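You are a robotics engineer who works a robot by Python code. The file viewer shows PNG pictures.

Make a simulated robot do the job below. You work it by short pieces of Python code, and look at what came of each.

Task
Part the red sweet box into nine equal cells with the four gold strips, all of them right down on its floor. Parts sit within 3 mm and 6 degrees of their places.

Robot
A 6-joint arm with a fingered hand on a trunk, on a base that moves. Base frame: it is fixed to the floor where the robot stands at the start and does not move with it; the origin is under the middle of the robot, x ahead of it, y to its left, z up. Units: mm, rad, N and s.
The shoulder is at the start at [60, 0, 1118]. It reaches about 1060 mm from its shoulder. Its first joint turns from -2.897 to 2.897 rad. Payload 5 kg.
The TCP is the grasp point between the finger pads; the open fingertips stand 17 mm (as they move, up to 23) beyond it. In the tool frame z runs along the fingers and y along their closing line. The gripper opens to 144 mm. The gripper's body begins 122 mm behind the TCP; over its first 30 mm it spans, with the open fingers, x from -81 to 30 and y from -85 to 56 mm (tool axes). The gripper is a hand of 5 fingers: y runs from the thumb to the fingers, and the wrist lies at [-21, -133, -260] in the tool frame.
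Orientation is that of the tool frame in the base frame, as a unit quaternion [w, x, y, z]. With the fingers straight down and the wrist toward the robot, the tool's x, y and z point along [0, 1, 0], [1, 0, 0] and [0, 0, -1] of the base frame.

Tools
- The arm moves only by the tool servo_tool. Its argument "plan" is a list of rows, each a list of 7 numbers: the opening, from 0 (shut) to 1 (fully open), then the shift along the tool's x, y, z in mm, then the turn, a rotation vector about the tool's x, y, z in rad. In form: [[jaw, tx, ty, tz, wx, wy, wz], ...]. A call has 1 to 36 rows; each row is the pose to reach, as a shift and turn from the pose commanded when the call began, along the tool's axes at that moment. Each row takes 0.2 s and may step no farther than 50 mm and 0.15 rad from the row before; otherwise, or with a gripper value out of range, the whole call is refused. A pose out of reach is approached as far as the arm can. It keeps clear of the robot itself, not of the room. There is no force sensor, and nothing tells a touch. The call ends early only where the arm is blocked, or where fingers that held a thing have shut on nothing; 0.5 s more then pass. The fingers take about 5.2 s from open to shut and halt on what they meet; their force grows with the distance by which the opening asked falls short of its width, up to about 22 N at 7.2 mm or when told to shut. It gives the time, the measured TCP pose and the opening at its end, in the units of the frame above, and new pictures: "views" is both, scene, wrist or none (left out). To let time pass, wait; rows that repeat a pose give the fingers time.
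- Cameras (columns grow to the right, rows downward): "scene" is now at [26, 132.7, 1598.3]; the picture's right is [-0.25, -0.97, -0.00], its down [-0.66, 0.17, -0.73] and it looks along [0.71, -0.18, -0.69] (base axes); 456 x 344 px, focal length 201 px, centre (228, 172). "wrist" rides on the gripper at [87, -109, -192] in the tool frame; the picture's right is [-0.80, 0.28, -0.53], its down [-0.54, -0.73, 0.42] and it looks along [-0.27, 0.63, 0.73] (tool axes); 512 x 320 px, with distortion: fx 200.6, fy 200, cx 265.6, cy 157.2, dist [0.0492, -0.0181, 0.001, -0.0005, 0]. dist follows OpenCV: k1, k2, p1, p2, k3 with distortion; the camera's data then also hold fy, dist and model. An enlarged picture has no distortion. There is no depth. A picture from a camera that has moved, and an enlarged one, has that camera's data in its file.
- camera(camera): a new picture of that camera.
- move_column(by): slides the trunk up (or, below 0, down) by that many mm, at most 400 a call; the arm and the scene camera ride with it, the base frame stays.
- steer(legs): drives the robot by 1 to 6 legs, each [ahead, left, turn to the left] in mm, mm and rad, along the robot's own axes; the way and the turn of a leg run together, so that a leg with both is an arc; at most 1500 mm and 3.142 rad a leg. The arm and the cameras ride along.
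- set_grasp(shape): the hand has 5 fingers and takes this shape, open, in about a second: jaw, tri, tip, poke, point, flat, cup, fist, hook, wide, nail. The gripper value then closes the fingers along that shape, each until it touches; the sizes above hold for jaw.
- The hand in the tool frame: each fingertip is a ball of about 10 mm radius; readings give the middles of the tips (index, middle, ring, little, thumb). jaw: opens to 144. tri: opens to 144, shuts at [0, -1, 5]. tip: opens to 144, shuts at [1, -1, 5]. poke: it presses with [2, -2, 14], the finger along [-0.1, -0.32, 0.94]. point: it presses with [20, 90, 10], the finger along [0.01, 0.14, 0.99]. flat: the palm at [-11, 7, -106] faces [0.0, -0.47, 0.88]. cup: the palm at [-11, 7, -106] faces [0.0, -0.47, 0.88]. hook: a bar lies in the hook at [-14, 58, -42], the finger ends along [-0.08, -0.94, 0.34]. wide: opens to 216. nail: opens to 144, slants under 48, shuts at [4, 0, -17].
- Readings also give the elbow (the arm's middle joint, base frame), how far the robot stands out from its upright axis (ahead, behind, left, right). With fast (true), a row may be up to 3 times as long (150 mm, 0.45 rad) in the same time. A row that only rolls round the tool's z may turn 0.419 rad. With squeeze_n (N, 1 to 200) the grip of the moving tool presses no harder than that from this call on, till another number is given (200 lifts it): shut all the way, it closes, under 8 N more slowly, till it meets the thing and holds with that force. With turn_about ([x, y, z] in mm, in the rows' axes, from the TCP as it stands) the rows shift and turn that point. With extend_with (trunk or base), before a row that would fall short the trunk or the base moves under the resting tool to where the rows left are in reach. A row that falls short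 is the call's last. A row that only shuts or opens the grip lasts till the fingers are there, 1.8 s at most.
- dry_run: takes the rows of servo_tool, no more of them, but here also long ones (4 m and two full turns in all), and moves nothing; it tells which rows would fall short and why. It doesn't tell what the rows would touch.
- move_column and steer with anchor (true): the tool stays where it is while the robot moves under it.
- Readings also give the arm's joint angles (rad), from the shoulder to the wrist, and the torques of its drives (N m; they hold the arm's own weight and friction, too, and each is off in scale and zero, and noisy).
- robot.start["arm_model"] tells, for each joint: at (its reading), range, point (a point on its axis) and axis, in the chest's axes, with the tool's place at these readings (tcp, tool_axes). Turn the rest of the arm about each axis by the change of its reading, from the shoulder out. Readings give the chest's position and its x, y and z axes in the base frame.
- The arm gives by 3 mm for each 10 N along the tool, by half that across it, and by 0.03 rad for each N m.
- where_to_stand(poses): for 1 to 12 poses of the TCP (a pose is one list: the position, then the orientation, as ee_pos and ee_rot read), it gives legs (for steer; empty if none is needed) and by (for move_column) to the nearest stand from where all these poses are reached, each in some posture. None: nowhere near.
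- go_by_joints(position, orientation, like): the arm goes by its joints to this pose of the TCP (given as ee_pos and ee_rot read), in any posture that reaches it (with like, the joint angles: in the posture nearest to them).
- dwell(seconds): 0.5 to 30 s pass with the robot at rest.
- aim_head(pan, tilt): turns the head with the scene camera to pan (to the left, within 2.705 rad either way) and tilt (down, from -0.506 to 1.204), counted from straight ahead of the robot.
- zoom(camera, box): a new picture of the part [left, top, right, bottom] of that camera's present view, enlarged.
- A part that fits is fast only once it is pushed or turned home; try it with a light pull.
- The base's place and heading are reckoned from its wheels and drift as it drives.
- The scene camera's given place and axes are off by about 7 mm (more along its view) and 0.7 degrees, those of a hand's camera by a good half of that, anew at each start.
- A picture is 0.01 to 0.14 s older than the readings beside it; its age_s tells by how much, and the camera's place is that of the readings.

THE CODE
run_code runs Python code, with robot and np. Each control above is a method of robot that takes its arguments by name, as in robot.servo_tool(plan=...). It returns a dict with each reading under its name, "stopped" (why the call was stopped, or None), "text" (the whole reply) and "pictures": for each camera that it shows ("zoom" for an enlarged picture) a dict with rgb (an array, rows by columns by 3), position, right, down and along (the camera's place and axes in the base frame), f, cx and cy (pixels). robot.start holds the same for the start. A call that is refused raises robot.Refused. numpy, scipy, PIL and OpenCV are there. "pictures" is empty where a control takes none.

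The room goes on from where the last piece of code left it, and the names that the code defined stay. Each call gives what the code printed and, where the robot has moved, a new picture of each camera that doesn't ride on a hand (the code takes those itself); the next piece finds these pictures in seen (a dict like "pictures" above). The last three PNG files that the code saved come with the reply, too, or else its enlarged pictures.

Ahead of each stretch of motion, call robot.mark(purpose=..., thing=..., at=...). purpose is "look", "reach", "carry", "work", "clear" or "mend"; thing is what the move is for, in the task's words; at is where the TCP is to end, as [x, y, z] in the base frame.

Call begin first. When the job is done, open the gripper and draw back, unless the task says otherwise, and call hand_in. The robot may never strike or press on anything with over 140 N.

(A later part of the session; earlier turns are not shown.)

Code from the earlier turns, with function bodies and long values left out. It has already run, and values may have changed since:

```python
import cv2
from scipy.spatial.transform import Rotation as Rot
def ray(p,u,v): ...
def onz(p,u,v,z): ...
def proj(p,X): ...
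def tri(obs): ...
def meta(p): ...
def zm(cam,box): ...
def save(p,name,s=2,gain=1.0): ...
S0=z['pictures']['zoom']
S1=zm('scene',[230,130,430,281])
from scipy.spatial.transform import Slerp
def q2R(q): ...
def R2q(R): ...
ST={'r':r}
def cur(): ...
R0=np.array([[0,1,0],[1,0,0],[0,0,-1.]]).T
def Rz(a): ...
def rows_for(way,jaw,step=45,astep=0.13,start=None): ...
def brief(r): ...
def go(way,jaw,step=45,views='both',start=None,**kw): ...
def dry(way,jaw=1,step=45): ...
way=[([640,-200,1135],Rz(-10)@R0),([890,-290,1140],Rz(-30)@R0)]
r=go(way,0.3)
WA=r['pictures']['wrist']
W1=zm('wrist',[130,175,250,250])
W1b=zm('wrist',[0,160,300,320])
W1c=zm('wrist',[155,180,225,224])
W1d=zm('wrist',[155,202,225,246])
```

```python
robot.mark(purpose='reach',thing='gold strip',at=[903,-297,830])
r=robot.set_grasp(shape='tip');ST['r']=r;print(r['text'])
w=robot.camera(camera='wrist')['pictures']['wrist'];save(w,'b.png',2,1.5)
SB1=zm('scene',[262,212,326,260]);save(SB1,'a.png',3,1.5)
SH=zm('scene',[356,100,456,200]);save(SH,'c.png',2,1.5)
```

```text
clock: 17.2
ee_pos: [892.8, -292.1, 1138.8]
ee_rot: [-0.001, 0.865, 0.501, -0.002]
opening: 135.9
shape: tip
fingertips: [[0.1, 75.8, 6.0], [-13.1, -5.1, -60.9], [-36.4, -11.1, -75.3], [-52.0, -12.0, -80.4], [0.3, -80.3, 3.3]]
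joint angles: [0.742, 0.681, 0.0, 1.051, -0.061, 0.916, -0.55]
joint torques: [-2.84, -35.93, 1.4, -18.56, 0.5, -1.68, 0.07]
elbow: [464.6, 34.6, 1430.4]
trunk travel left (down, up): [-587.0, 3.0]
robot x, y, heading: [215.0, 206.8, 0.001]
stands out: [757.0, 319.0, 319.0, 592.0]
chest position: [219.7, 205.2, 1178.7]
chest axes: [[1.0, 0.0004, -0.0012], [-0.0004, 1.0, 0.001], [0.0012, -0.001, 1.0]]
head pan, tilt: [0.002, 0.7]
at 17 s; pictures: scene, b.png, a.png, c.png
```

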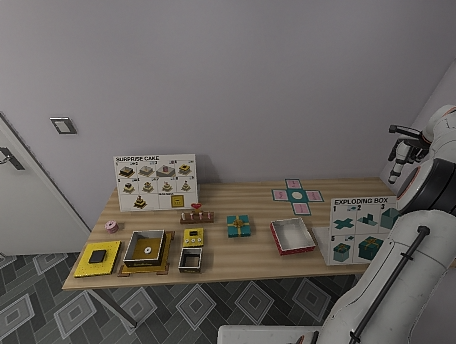

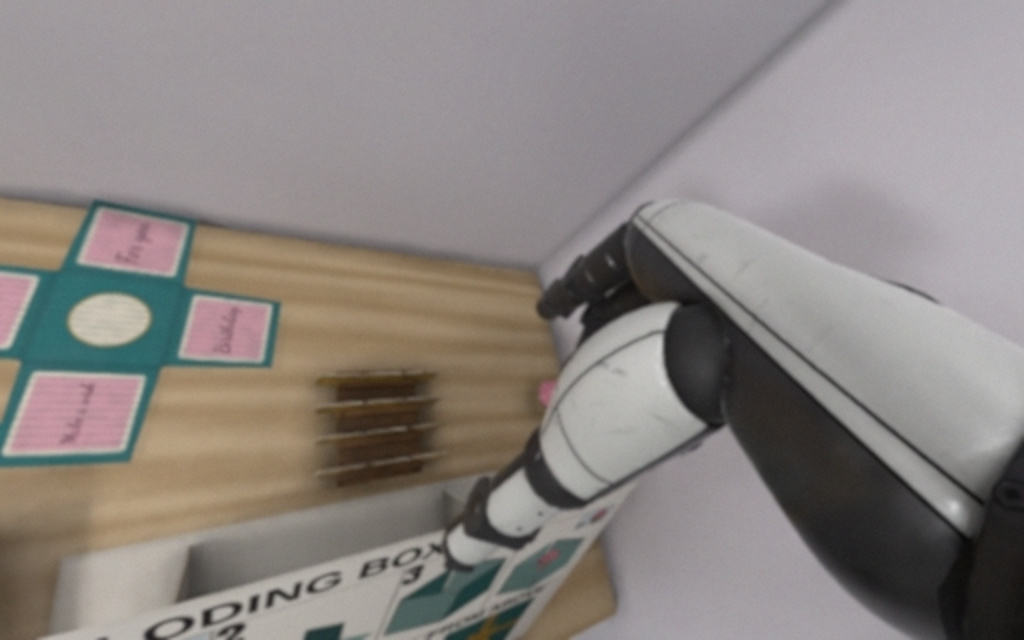

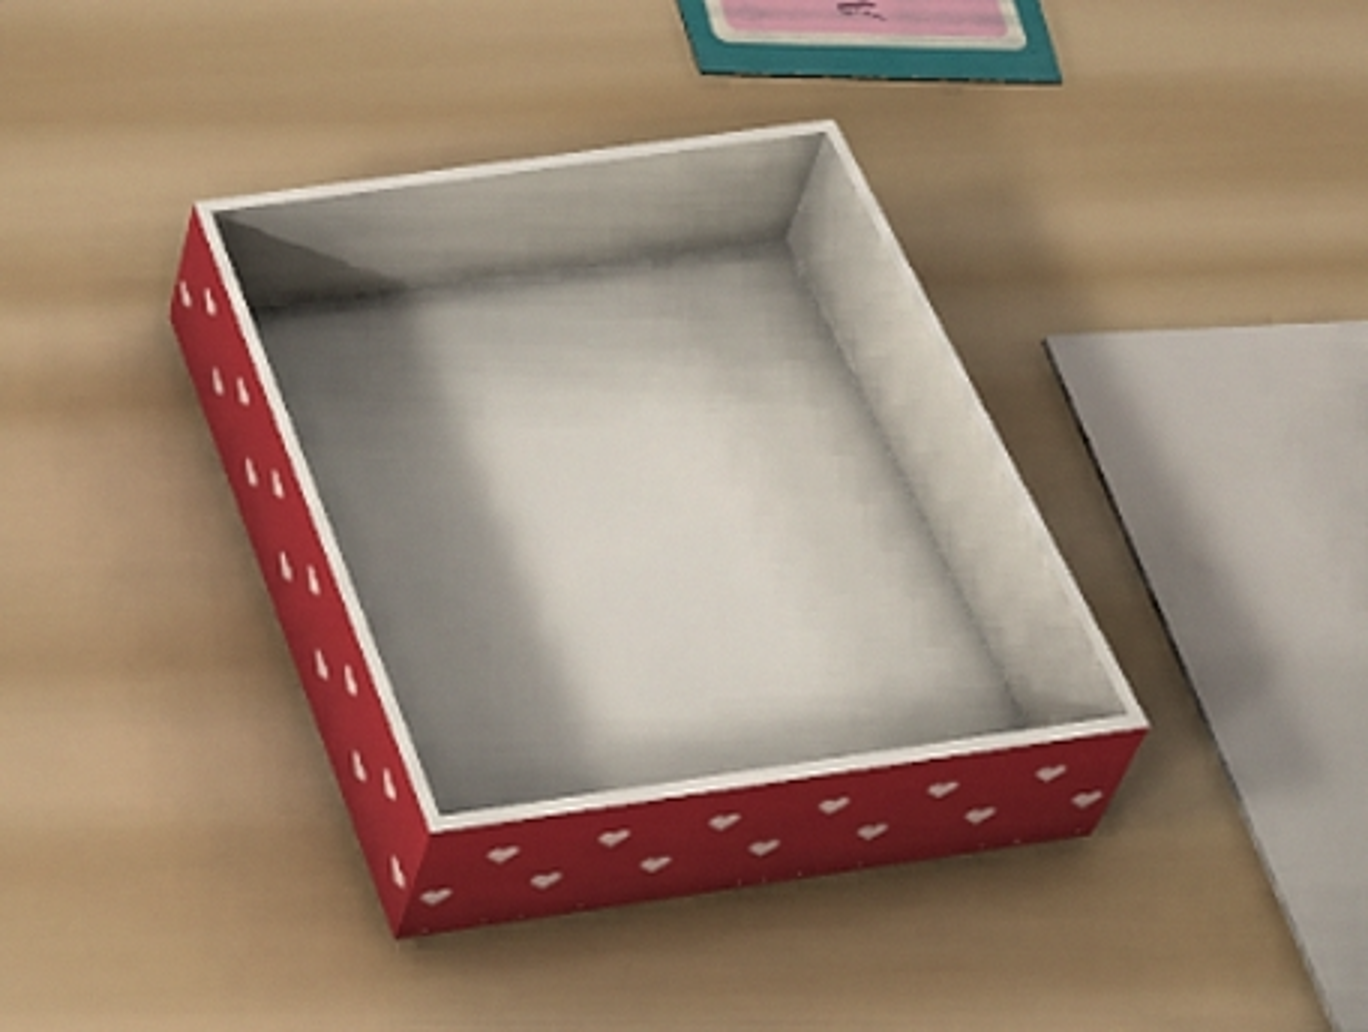

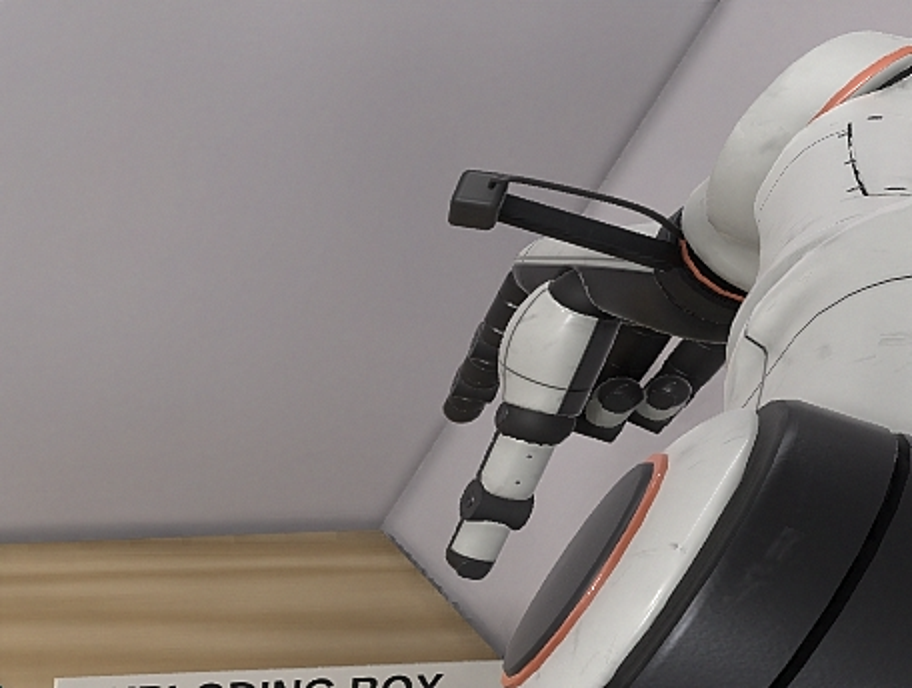

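```python
from scipy.optimize import least_squares
AM=robot.start['arm_model']
AT=np.array(AM['at']);PT=np.array(AM['point']);AX=np.array(AM['axis']);RG=np.array(AM['range'])
def fk(q):
    R=np.eye(3);t=np.zeros(3);pts=[]
    for i in range(7):
        pts.append(R@PT[i]+t)
        if np.linalg.norm(AX[i])>0.5:
            Ri=Rot.from_rotvec(AX[i]/np.linalg.norm(AX[i])*(q[i]-AT[i])).as_matrix()
            t=R@(PT[i]-Ri@PT[i])+t;R=R@Ri
    return R@np.array(AM['tcp'])+t,R@np.array(AM['tool_axes']).T,np.array(pts)
IDX=[0,1,3,4,5,6]
def ik(P,Q,chest,q0,head=0):
    H=Rz(head);Pl=H.T@(np.array(P,float)-chest);Ql=H.T@Q
    def f(x):
        q=np.zeros(7);q[IDX]=x;p,R,_=fk(q)
        return np.r_[p-Pl,200*Rot.from_matrix(R@Ql.T).as_rotvec()]
    s=least_squares(f,np.clip(np.array(q0)[IDX],RG[IDX,0]+1e-4,RG[IDX,1]-1e-4),bounds=(RG[IDX,0],RG[IDX,1]))
    q=np.zeros(7);q[IDX]=s.x
    return q,np.linalg.norm(s.fun),fk(q)[2]@H.T+chest
p,R,pts=fk(r['joint angles']);print(p+r['chest position'],r['ee_pos'],pts+r['chest position'])
def Ry(a): return Rot.from_euler('y',a,degrees=True).as_matrix()
def Rx(a): return Rot.from_euler('x',a,degrees=True).as_matrix()
def ori(yaw,tilt=0,roll=0): return Rz(yaw)@R0@Rx(roll)@Ry(tilt)
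print(ori(-176.6,45))
def segd(a,b,c,d):
    t=np.linspace(0,1,60)[:,None];A=a+(b-a)*t;B=c+(d-c)*t
    return np.linalg.norm(A[:,None]-B[None],axis=2).min()
CT=(np.array([812,-55,1058.]),np.array([835,-470,1058.]))
def chain(poses,chest,q0,verbose=True):
    q=np.array(q0);Pp,Qp=poses[0][1:3];cam=chest+[31,155,485]
    for name,P,Q in poses:
        P=np.array(P,float);Pp=np.array(Pp,float);sl=Slerp([0,1],Rot.from_matrix([Qp,Q]));mc=1e9;me=0
        for t in np.linspace(0,1,7)[1:]:
            q,e,pts=ik(Pp+(P-Pp)*t,sl(t).as_matrix(),chest,q);me=max(me,e)
            mc=min(mc,segd(pts[4],pts[5],*CT),segd(pts[3],pts[4],*CT))
        occ=[round(min(segd(cam,T,pts[i],pts[j]) for i,j in [(1,3),(3,4),(4,5)])) for T in (P,np.array([715,50,830.]))]
        print(f'{name:8s}',q.round(2),'err',round(me,1),'card',round(mc),'LOS',occ,'wrist',pts[5].round())
        Pp,Qp=P,Q
poses=[('s',[1000,-290,1139],ori(-30)),('a',[940,-297,1100],ori(-176.6)),('p1',[903,-297,830],ori(-176.6)),('p4',[1008,-292,830],ori(-176.6)),('p4t',[1005,-245,820],ori(-176.6,45)),('p2t',[935,-245,820],ori(-176.6,45)),
('up',[950,-100,980],ori(-172)),('boxy',[763,57,830],ori(-172)),('edge',[540,240,910],ori(-87,0)),('edge2',[720,240,820],ori(-87,0)),('boxx',[835,66,830],ori(-82,0)),('boxx-t',[835,66,830],ori(-82,-20))]
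for b in [(380,-150),(380,-50),(400,50)]:
    print(b);chain(poses,np.array([b[0],b[1],1179.]),r['joint angles'])
```

```text
[ 894.275 -291.896 1141.662] [892.8, -292.1, 1138.8] [[ 279.6    205.8   1007.3  ]
 [ 279.608  205.912 1178.9  ]
 [ 328.859  160.891 1261.409]
 [ 466.188   35.04  1429.286]
 [ 566.356  -56.722 1446.893]
 [ 769.329 -242.854 1402.329]
 [ 805.551 -264.104 1346.251]]
[[ 0.042 -0.998  0.042]
 [-0.706 -0.059 -0.706]
 [ 0.707  0.    -0.707]]
(380, -150)
s        [ 0.21  0.04  0.    1.95 -0.52  0.65  0.4 ] err 0.0 card 345 LOS [94, 173] wrist [ 874. -242. 1399.]
a        [ 0.19  0.63  0.    1.24 -1.1   2.44  1.95] err 0.0 card 343 LOS [54, 192] wrist [1072. -268. 1360.]
p1       [ 0.2   0.9   0.    1.5  -0.65  1.64  2.48] err 0.0 card 180 LOS [56, 197] wrist [1035. -268. 1090.]
p4       [ 0.16  1.18  0.    0.96 -0.8   2.01  2.29] err 0.0 card 188 LOS [50, 197] wrist [1140. -263. 1090.]
p4t      [-0.16  1.35  0.    0.91 -1.27  2.13  2.94] err 0.0 card 139 LOS [25, 155] wrist [1126.  -38.  989.]
p2t      [-0.16  1.24  0.    1.16 -1.18  2.06  3.  ] err 21.4 card 147 LOS [12, 154] wrist [1084.  -44.  982.]
up       [-0.14  0.75  0.    1.34 -0.71  2.09  2.43] err 10.0 card 176 LOS [78, 158] wrist [1079.  -60. 1240.]
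boxy     [-0.5   0.73  0.    1.86 -0.17  1.4   2.95] err 0.0 card 168 LOS [101, 106] wrist [ 892.   97. 1090.]
edge     [-1.43  0.58  0.    1.84 -0.6   1.62  2.53] err 0.0 card 215 LOS [22, 42] wrist [ 512.  372. 1170.]
edge2    [-1.12  0.87  0.    1.61 -0.75  1.5   2.39] err 0.0 card 403 LOS [28, 15] wrist [ 692.  372. 1080.]
boxx     [-0.77  0.69  0.    1.93 -0.94  1.21  2.32] err 0.0 card 247 LOS [43, 62] wrist [ 795.  195. 1090.]
boxx-t   [-0.68  0.85  0.    1.65 -0.86  1.55  1.78] err 0.0 card 247 LOS [51, 71] wrist [ 885.  208. 1082.]
(380, -50)
s        [ 0.42  0.12  0.    1.85 -0.28  0.61  0.04] err 0.0 card 345 LOS [93, 157] wrist [ 874. -242. 1399.]
a        [ 0.33  0.71  0.    1.1  -1.23  2.49  1.76] err 0.0 card 343 LOS [35, 160] wrist [1072. -268. 1360.]
p1       [ 0.35  0.96  0.    1.38 -0.76  1.69  2.33] err 0.0 card 176 LOS [40, 163] wrist [1035. -268. 1090.]
p4       [ 0.3   1.28  0.    0.77 -0.93  2.11  2.1 ] err 0.0 card 174 LOS [32, 159] wrist [1140. -263. 1090.]
p4t      [-0.02  1.32  0.    0.97 -1.29  2.    2.94] err 0.0 card 149 LOS [32, 121] wrist [1126.  -38.  989.]
p2t      [-0.    1.2   0.    1.23 -1.22  1.92  3.  ] err 19.4 card 155 LOS [21, 124] wrist [1081.  -47.  986.]
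up       [ 0.02  0.74  0.    1.37 -0.79  2.06  2.31] err 5.7 card 179 LOS [66, 130] wrist [1079.  -60. 1240.]
boxy     [-0.31  0.66  0.    1.99 -0.26  1.33  2.86] err 0.0 card 172 LOS [93, 93] wrist [ 892.   97. 1090.]
edge     [-1.4   0.39  0.    2.17 -0.56  1.44  2.6 ] err 0.0 card 219 LOS [28, 21] wrist [ 512.  372. 1170.]
edge2    [-1.03  0.71  0.    1.93 -0.75  1.28  2.48] err 0.0 card 426 LOS [36, 12] wrist [ 692.  372. 1080.]
boxx     [-0.6   0.6   0.    2.13 -1.04  1.05  2.38] err 0.0 card 252 LOS [49, 59] wrist [ 795.  195. 1090.]
boxx-t   [-0.52  0.74  0.    1.85 -0.91  1.38  1.81] err 0.0 card 253 LOS [51, 62] wrist [ 885.  208. 1082.]
(400, 50)
s        [ 0.62  0.21  0.    1.75 -0.05  0.63 -0.33] err 0.0 card 345 LOS [86, 126] wrist [ 874. -242. 1399.]
a        [ 0.48  0.79  0.    0.97 -1.33  2.51  1.58] err 0.0 card 343 LOS [17, 120] wrist [1072. -268. 1360.]
p1       [ 0.51  1.02  0.    1.26 -0.86  1.72  2.2 ] err 0.0 card 174 LOS [23, 122] wrist [1035. -268. 1090.]
p4       [ 0.43  1.37  0.    0.59 -1.06  2.19  1.91] err 0.0 card 147 LOS [14, 115] wrist [1140. -263. 1090.]
p4t      [ 0.13  1.27  0.    1.06 -1.32  1.85  2.96] err 0.0 card 171 LOS [39, 84] wrist [1126.  -38.  989.]
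p2t      [ 0.16  1.16  0.    1.3  -1.27  1.78  3.  ] err 19.2 card 169 LOS [30, 89] wrist [1080.  -50.  989.]
up       [ 0.18  0.71  0.    1.42 -0.85  2.01  2.21] err 3.5 card 187 LOS [53, 97] wrist [1079.  -60. 1240.]
boxy     [-0.11  0.6   0.    2.12 -0.37  1.25  2.78] err 0.0 card 174 LOS [78, 74] wrist [ 892.   97. 1090.]
edge     [-1.41  0.19  0.    2.48 -0.51  1.3   2.67] err 0.0 card 219 LOS [25, 9] wrist [ 512.  372. 1170.]
edge2    [-0.95  0.57  0.    2.23 -0.78  1.08  2.59] err 0.0 card 439 LOS [42, 13] wrist [ 692.  372. 1080.]
boxx     [-0.41  0.5   0.    2.33 -1.22  0.9   2.48] err 0.0 card 253 LOS [52, 50] wrist [ 795.  195. 1090.]
boxx-t   [-0.35  0.65  0.    2.06 -1.    1.21  1.86] err 0.0 card 254 LOS [48, 47] wrist [ 885.  208. 1082.]
at 17 s; pictures: none, as the robot has not moved
```

```python
def vline(obs):
    A=[];b=[]
    for p,u,v in obs:
        o,d=ray(p,u,v);n=np.array([-d[1],d[0]]);n/=np.linalg.norm(n);A.append(n);b.append(n@o[:2])
    x=np.linalg.lstsq(np.array(A),np.array(b),rcond=None)[0];return x,np.array(A)@x-b
print(vline([(S0,667/2,176/2),(S0,740/2,0),(S1,680/2,215/2),(S1,812/2,0),(WA,545/2,263/2),(WA,843/2,0)]))
print('back edge',[onz(WA,u/2,v/2,793).round() for u,v in [(0,197),(300,237),(538,270)]],[onz(S1,u/2,v/2,793).round() for u,v in [(0,240),(400,224),(680,215)]])
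print('front edge',[onz(S1,u/2,v/2,793).round() for u,v in [(0,672),(450,640),(900,610)]])
SF=robot.camera(camera='scene')['pictures']['scene']
a=cv2.resize(SF['rgb'],None,fx=3,fy=3,interpolation=cv2.INTER_CUBIC)
pts=fk(r['joint angles'])[2]+r['chest position']
for u,v in proj(SF,pts[3:]): cv2.circle(a,(int(u*3),int(v*3)),5,(255,0,0),-1)
print(proj(SF,pts),np.linalg.norm(pts-SF['position'],axis=1))
save(a,'a.png',1,1.4)
SW=zm('scene',[396,90,456,150]);save(SW,'b.png',2,1.4);print(meta(SW),proj(SW,pts[5:])*2)
```

```text
(array([1285.409, -658.944]), array([ -1.445,  -2.016,  12.787,   6.806, -11.884,  -4.34 ]))
back edge [array([1195.,   66.,  793.]), array([1214., -192.,  793.]), array([1241., -595.,  793.])] [array([1176.,  351.,  793.]), array([1210., -215.,  793.]), array([1229., -621.,  793.])]
front edge [array([603., 354., 793.]), array([632., -66., 793.]), array([ 661., -506.,  793.])]
[[298.106 389.802]
 [321.126 383.054]
 [354.116 333.666]
 [435.954 197.214]
 [449.07  151.611]
 [443.727 123.673]
 [428.643 134.831]] [674.589 509.258 455.486 455.2   566.299 837.494 893.765]
{'position': array([ 250.2,  360.3, 1663.3]), 'right': array([ 0.002, -1.   , -0.001]), 'down': array([-0.645, -0.   , -0.764]), 'along': array([ 0.764,  0.002, -0.645]), 'f': 1153.7, 'cx': -851.2, 'cy': 470.1, 'age_s': 0.096} [[771.604 385.978]
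 [598.614 513.938]]
at 17 s; pictures: a.png, b.png
```

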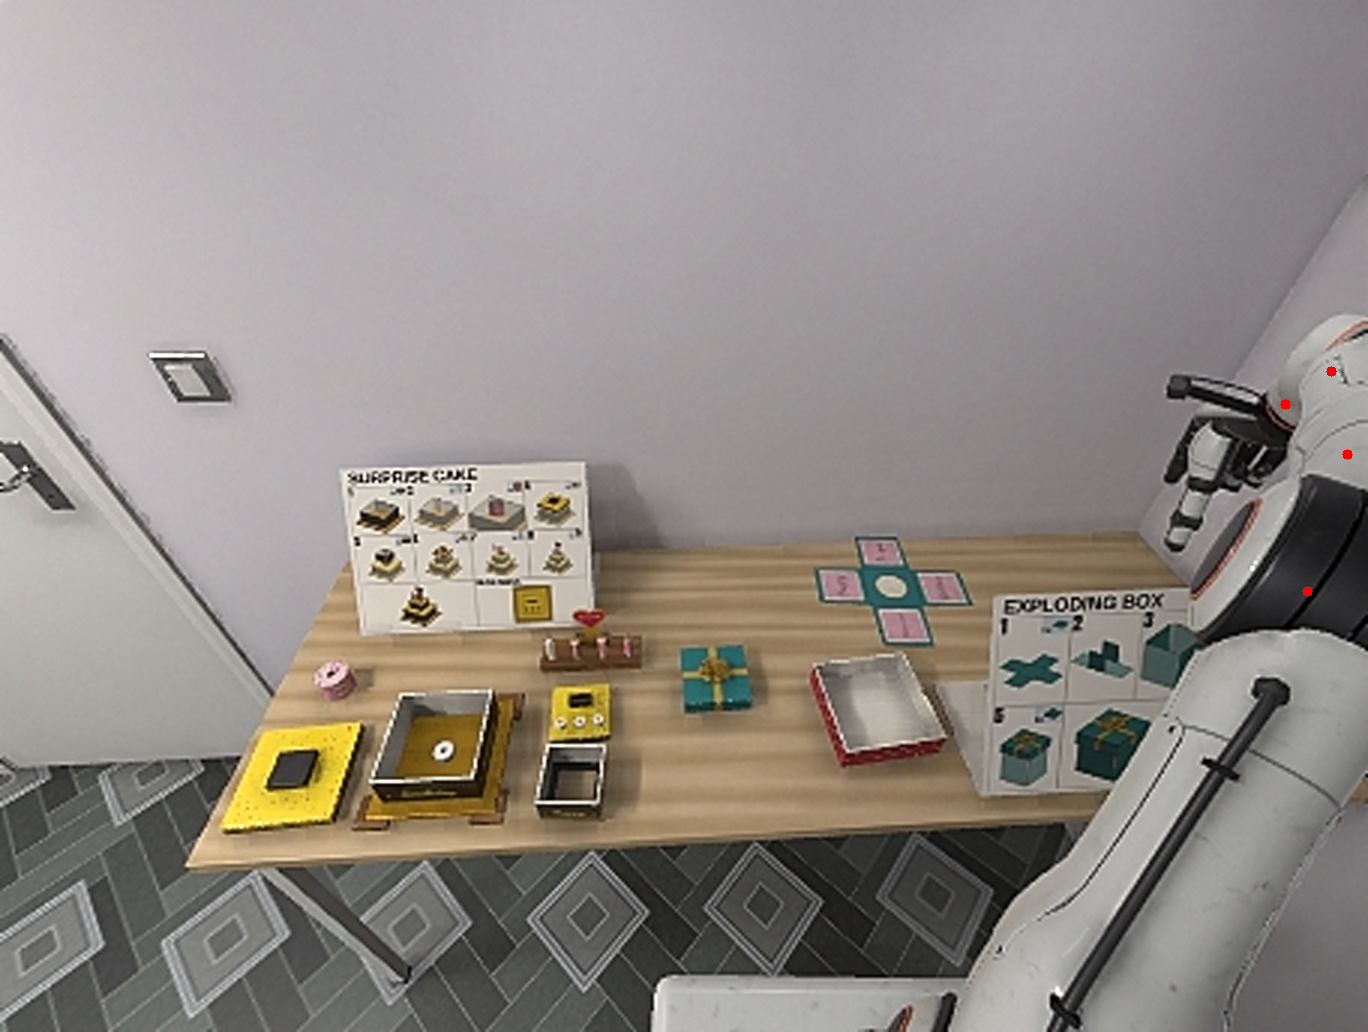

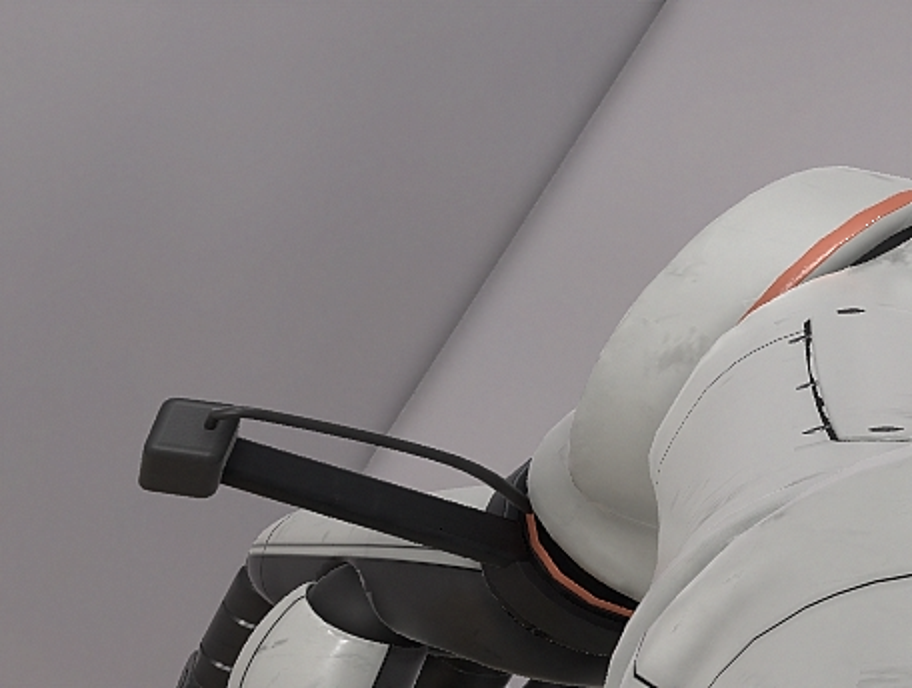

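```python
robot.mark(purpose='reach',thing='gold strip',at=[903,-297,830])
r=robot.steer(legs=[[160,-315,0]],anchor=True);ST['r']=r;print(r['text'])
w=robot.camera(camera='wrist')['pictures']['wrist'];save(w,'b.png',2,1.5)
W2=zm('wrist',[130,175,250,250]);save(W2,'a.png',2,1.8);print(meta(W2))
```

```text
clock: 25.0
ee_pos: [892.9, -292.6, 1140.0]
ee_rot: [-0.002, 0.865, 0.502, -0.002]
opening: 139.1
shape: tip
fingertips: [[0.4, 81.1, 3.6], [-12.5, -6.1, -66.9], [-35.2, -9.9, -78.1], [-51.0, -11.8, -87.3], [0.0, -82.5, 3.5]]
joint angles: [0.387, -0.206, 0.0, 2.197, -0.325, 0.604, 0.099]
joint torques: [-2.59, -15.12, 1.36, -18.16, -0.16, -1.98, 0.15]
elbow: [405.1, -94.9, 1534.4]
trunk travel left (down, up): [-587.0, 3.0]
robot x, y, heading: [383.0, -108.3, 0.01]
stands out: [602.0, 319.0, 319.0, 319.0]
chest position: [377.4, -110.8, 1178.5]
chest axes: [[1.0, 0.0017, -0.0006], [-0.0017, 1.0, 0.0002], [0.0006, -0.0002, 1.0]]
head pan, tilt: [0.002, 0.7]
{'position': array([ 843.6, -162.6, 1330.5]), 'right': array([-0.146, -0.832,  0.535]), 'down': array([-0.902, -0.11 , -0.417]), 'along': array([ 0.406, -0.544, -0.735]), 'f': 860.2, 'cx': 574.1, 'cy': -74.7, 'age_s': 0.107}
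at 25 s; pictures: scene, b.png, a.png
```

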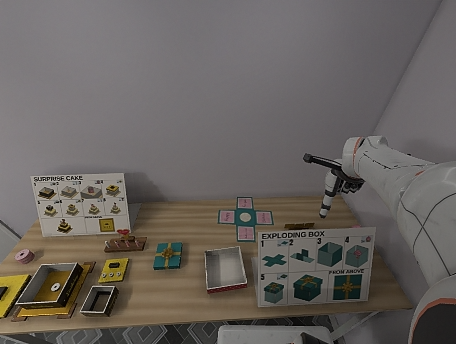

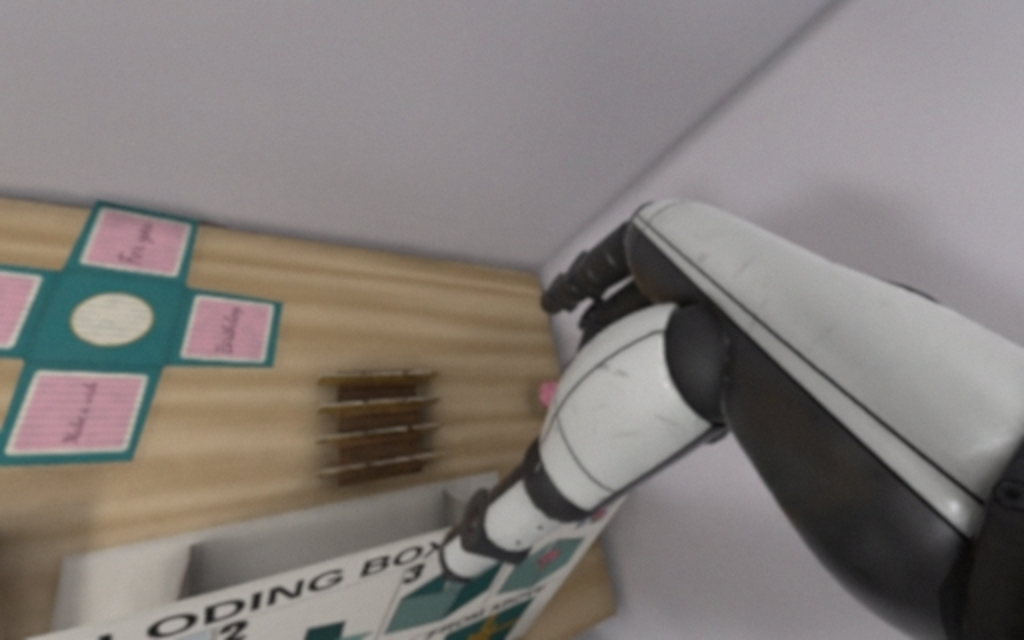

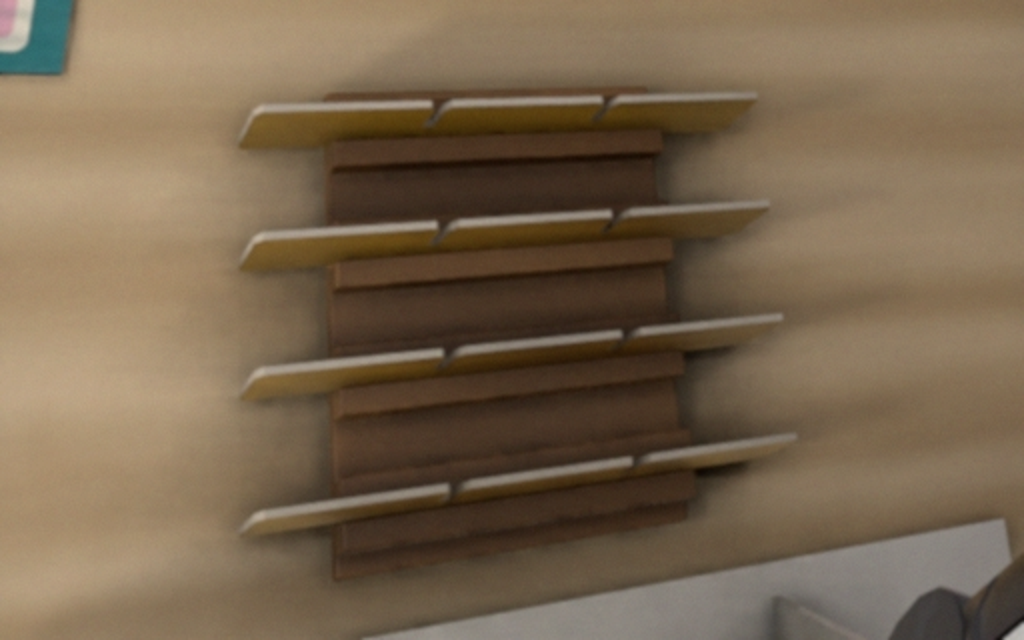

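```python
SB2=zm('scene',[192,243,262,296]);save(SB2,'a.png',2,1.5)
SR2=zm('scene',[270,200,330,245]);save(SR2,'b.png',2,1.5)
SH2=zm('scene',[295,145,385,225]);save(SH2,'c.png',2,1.5)
W2c=zm('wrist',[140,182,240,245]);r_W2=r
way=[([950,-295,1120],ori(-176.6)),([945,-295,930],ori(-176.6))]
d=dry(way,0.1)
```

```text
25 rows
every row is in reach
fingertips at the last pose, as now bent (base frame): [[864.0, -301.0, 925.0], [949.0, -283.0, 996.0], [953.0, -260.0, 1007.0], [954.0, -244.0, 1017.0], [1028.0, -291.0, 926.0]]
at 25 s; pictures: scene, a.png, b.png, c.png
```

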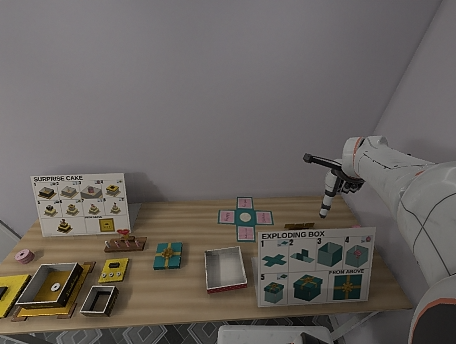

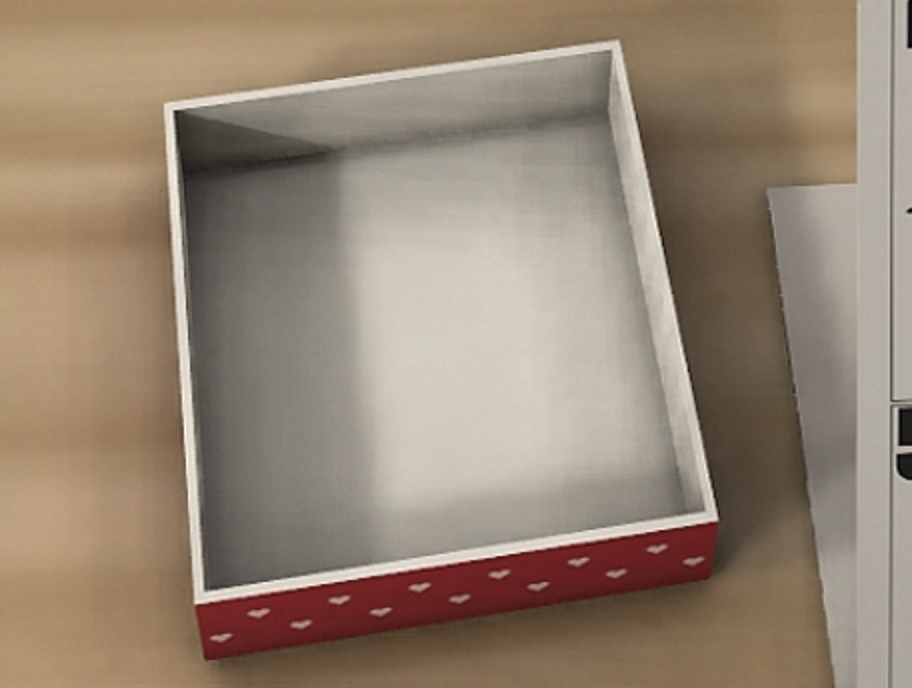

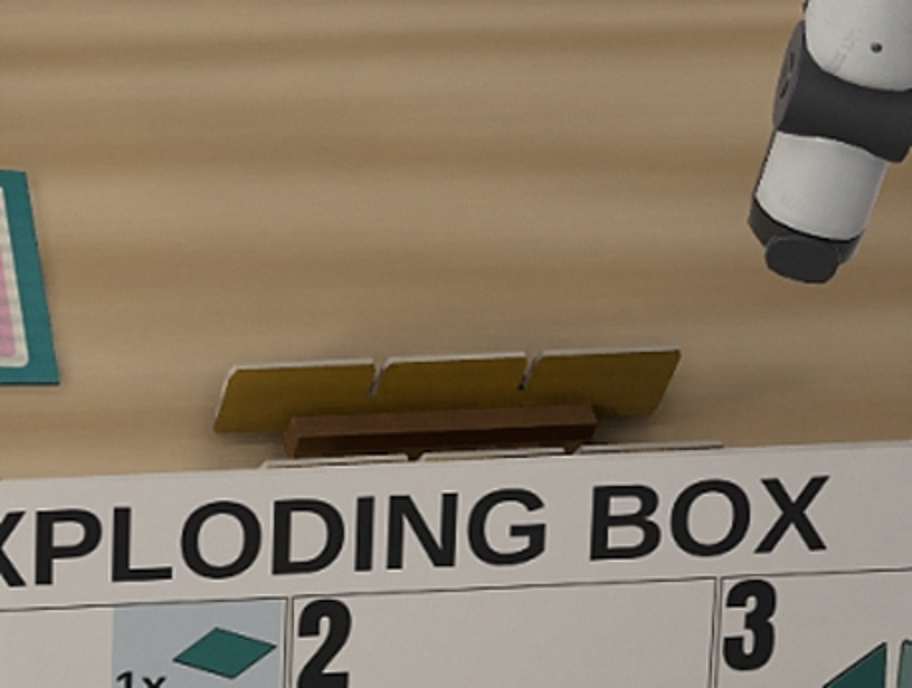

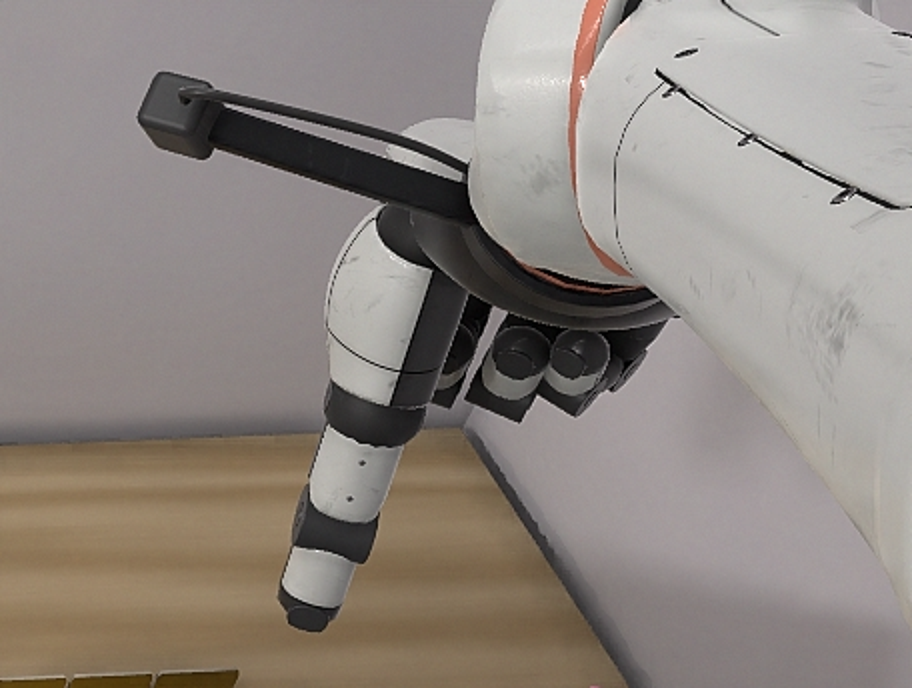

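```python
rows=rows_for([([940,-295,1115],ori(-115))],0.09,astep=0.075)
r=robot.servo_tool(plan=rows,views='both');ST['r']=r;brief(r);print(r['fingertips'])
save(r['pictures']['wrist'],'a.png',2,1.5)
def zat(cam,X,pad=8,p=None,minw=0):
    p=p or robot.camera(camera=cam)['pictures'][cam]
    uv=proj(p,X);H,W=p['rgb'].shape[:2]
    lo=uv.min(0)-pad;hi=uv.max(0)+pad
    return zm(cam,[max(0,lo[0]),max(0,lo[1]),min(W,hi[0]),min(H,hi[1])])
RACK=np.array([[885,-222,795],[1020,-215,795],[892,-375,795],[1025,-368,795],[899,-222,840],[1004,-218,840],[908,-373,840],[1012,-366,840]])
W3=zat('wrist',RACK);r_W3=r;save(W3,'b.png',2,1.8)
P,Q=cur()
SH3=zat('scene',[P+Q@np.array(v) for v in [(0,70,20),(0,-90,20),(0,70,-130),(0,-90,-130)]]);save(SH3,'c.png',2,1.6)
```

```text
t 29.5 pos [940.1, -293.1, 1115.4] rot [0.002, 0.976, -0.216, 0.001] open 9.3 stopped None
 q [0.099, 0.321, 0.0, 1.656, -1.143, 1.726, 1.552] tq [-2.93, -24.55, 1.1, -15.57, -2.24, -0.11, 0.15] elbow [586.1, -124.0, 1502.0]
[[0.9, 16.0, 6.0], [-12.2, -5.0, -66.8], [-35.2, -9.9, -78.1], [-52.3, -12.3, -87.3], [-0.9, -18.0, 4.6]]
at 29 s; pictures: scene, a.png, b.png, c.png
```

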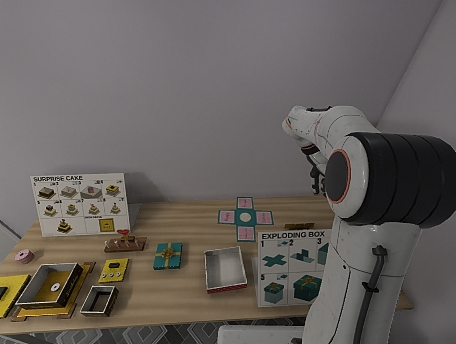

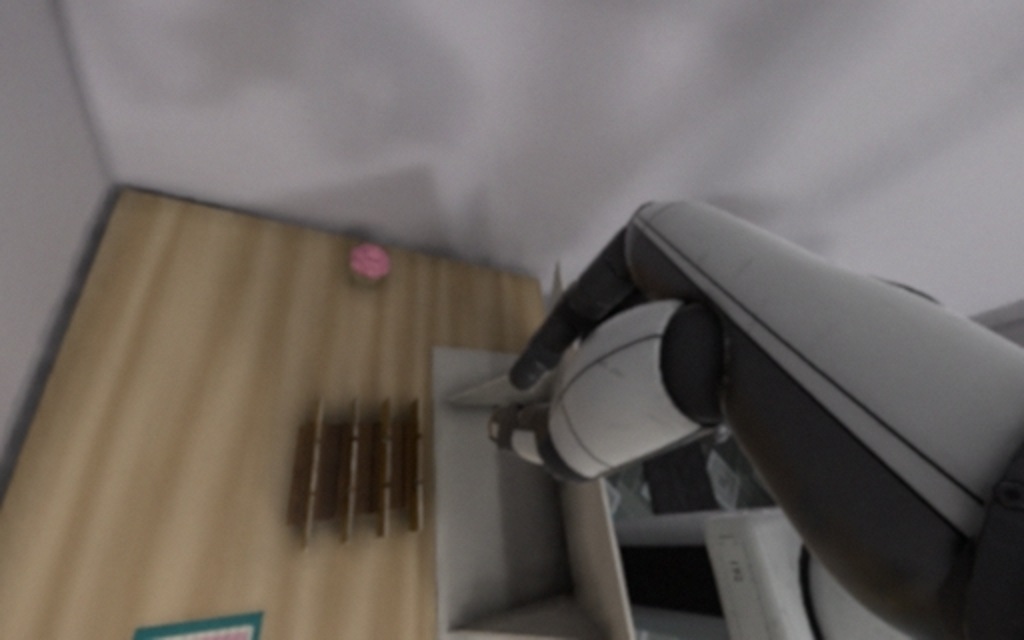

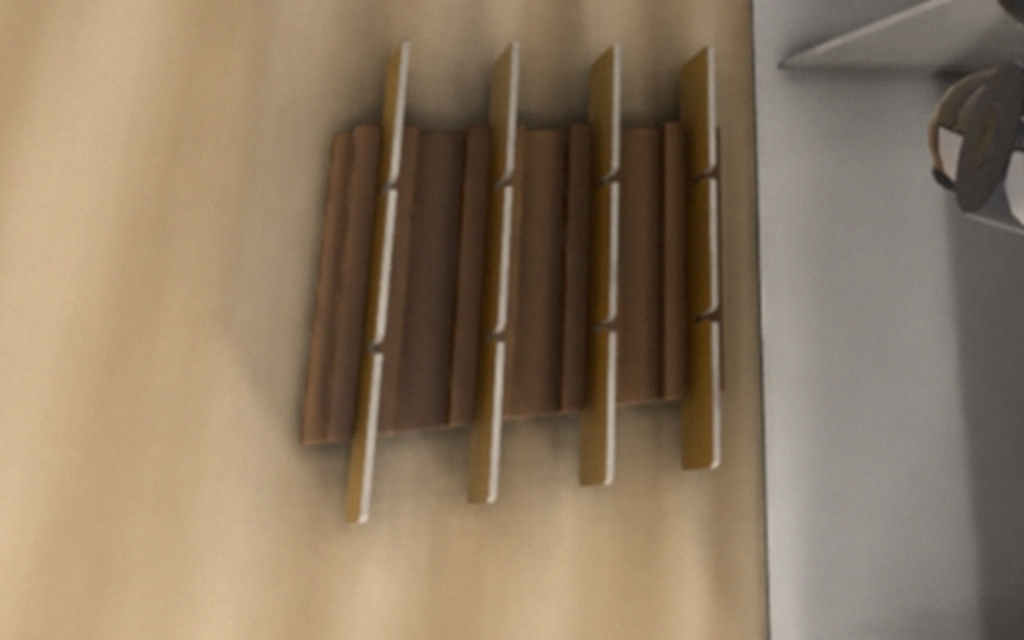

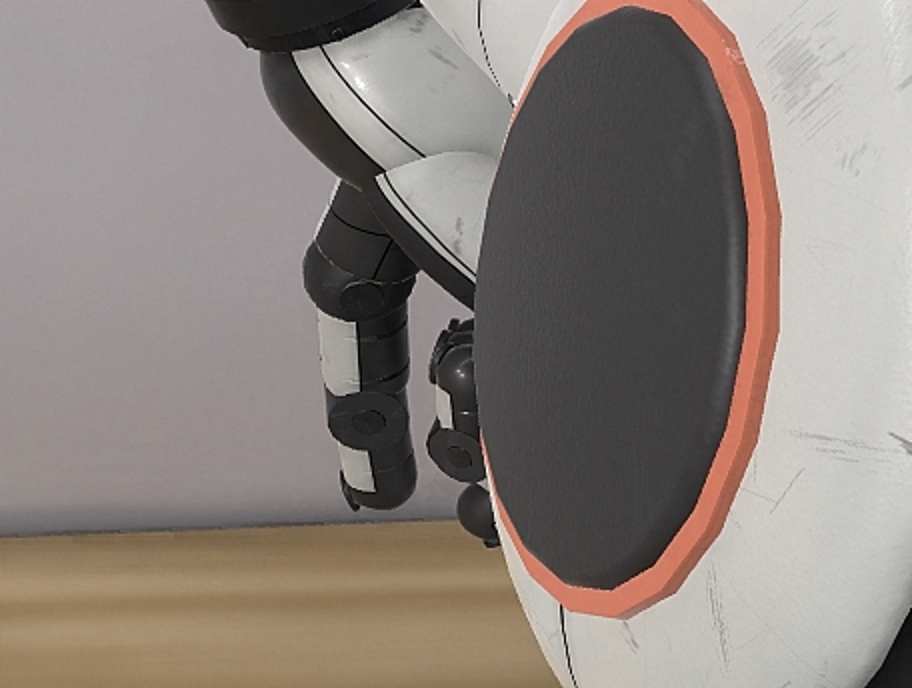

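```python
def ontool(p,u,v,P,Q,ax=0,val=0):
    o,d=ray(p,u,v);o=Q.T@(o-P);d=Q.T@d;return o+d*(val-o[ax])/d[ax]
for n,(u,v) in dict(tipc=(380,480),tipL=(341,485),tipR=(417,480),ipc=(368,405),ipL=(328,415),ipR=(410,410),mcp=(358,275),mcpL=(303,275),mcpR=(415,275),idxL=(457,515),midL=(427,445),midtip=(430,365)).items():
    print(n,ontool(SH3,u/2,v/2,P,Q).round(1))
WF=zm('wrist',[225,135,325,245]);save(WF,'a.png',3,2.2)
print(proj(WF,[P+Q@np.array(v) for v in r['fingertips']])*3)
print(Q.T@(WF['position']-P),Q.T@WF['right'],Q.T@WF['down'],Q.T@WF['along'])
```

```text
tipc [ 0.  -7.1  0.6]
tipL [  0.  -17.5   7.4]
tipR [ 0.   3.1 -3.9]
ipc [  0.  -18.6 -28.7]
ipL [  0.  -28.6 -20.1]
ipR [  0.   -6.6 -31.4]
mcp [  0.  -34.5 -77.8]
mcpL [  0.  -49.4 -72.4]
mcpR [  0.  -19.3 -83.3]
idxL [ 0.  18.1  5.8]
midL [  0.    1.9 -19.3]
midtip [  0.   -6.  -51.1]
[[ 680.441  485.48 ]
 [1099.055  504.191]
 [1340.208  625.289]
 [1535.831  706.798]
 [ 621.207  712.11 ]]
[  87.865 -107.707 -190.429] [-0.797  0.283 -0.534] [-0.542 -0.726  0.423] [-0.268  0.627  0.732]
at 29 s; pictures: a.png
```

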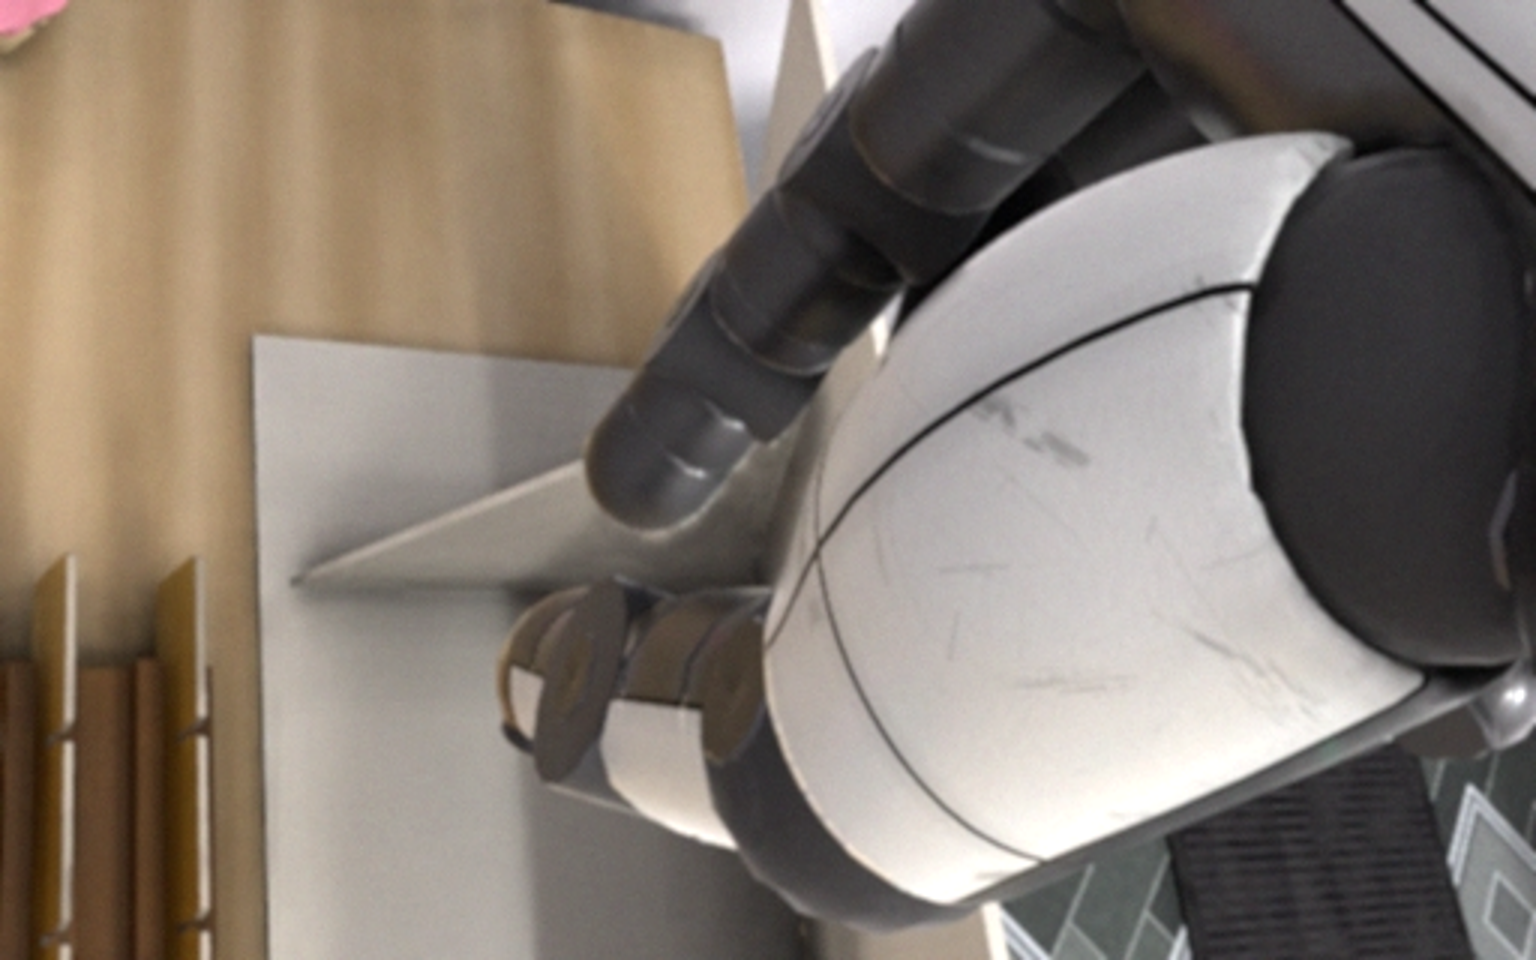

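```python
r_WF=r
r=go([([935,-296,1080],ori(-176.6)),([905,-297,920],ori(-176.6))],0.09);print(r['fingertips'])
save(r['pictures']['wrist'],'a.png',2,1.5)
W4=zat('wrist',RACK);r_W4=r;save(W4,'b.png',3,1.8)
P,Q=cur();print(Q.T@(W4['position']-P),Q.T@W4['right'],Q.T@W4['down'],Q.T@W4['along'])
```

```text
t 33.2 pos [905.0, -299.5, 918.8] rot [0.0, 0.726, -0.687, -0.002] open 9.3 stopped None
 q [0.265, 0.771, 0.0, 1.471, -0.771, 1.843, 2.311] tq [-3.11, -31.01, 1.09, -11.63, -0.54, 1.44, 0.15] elbow [701.8, -182.7, 1401.2]
[[0.9, 16.0, 6.0], [-12.2, -5.0, -66.8], [-35.2, -9.9, -78.1], [-52.3, -12.3, -87.3], [-0.9, -18.0, 4.6]]
[  87.368 -108.089 -191.753] [-0.798  0.284 -0.532] [-0.542 -0.726  0.424] [-0.265  0.627  0.733]
at 33 s; pictures: scene, a.png, b.png
```

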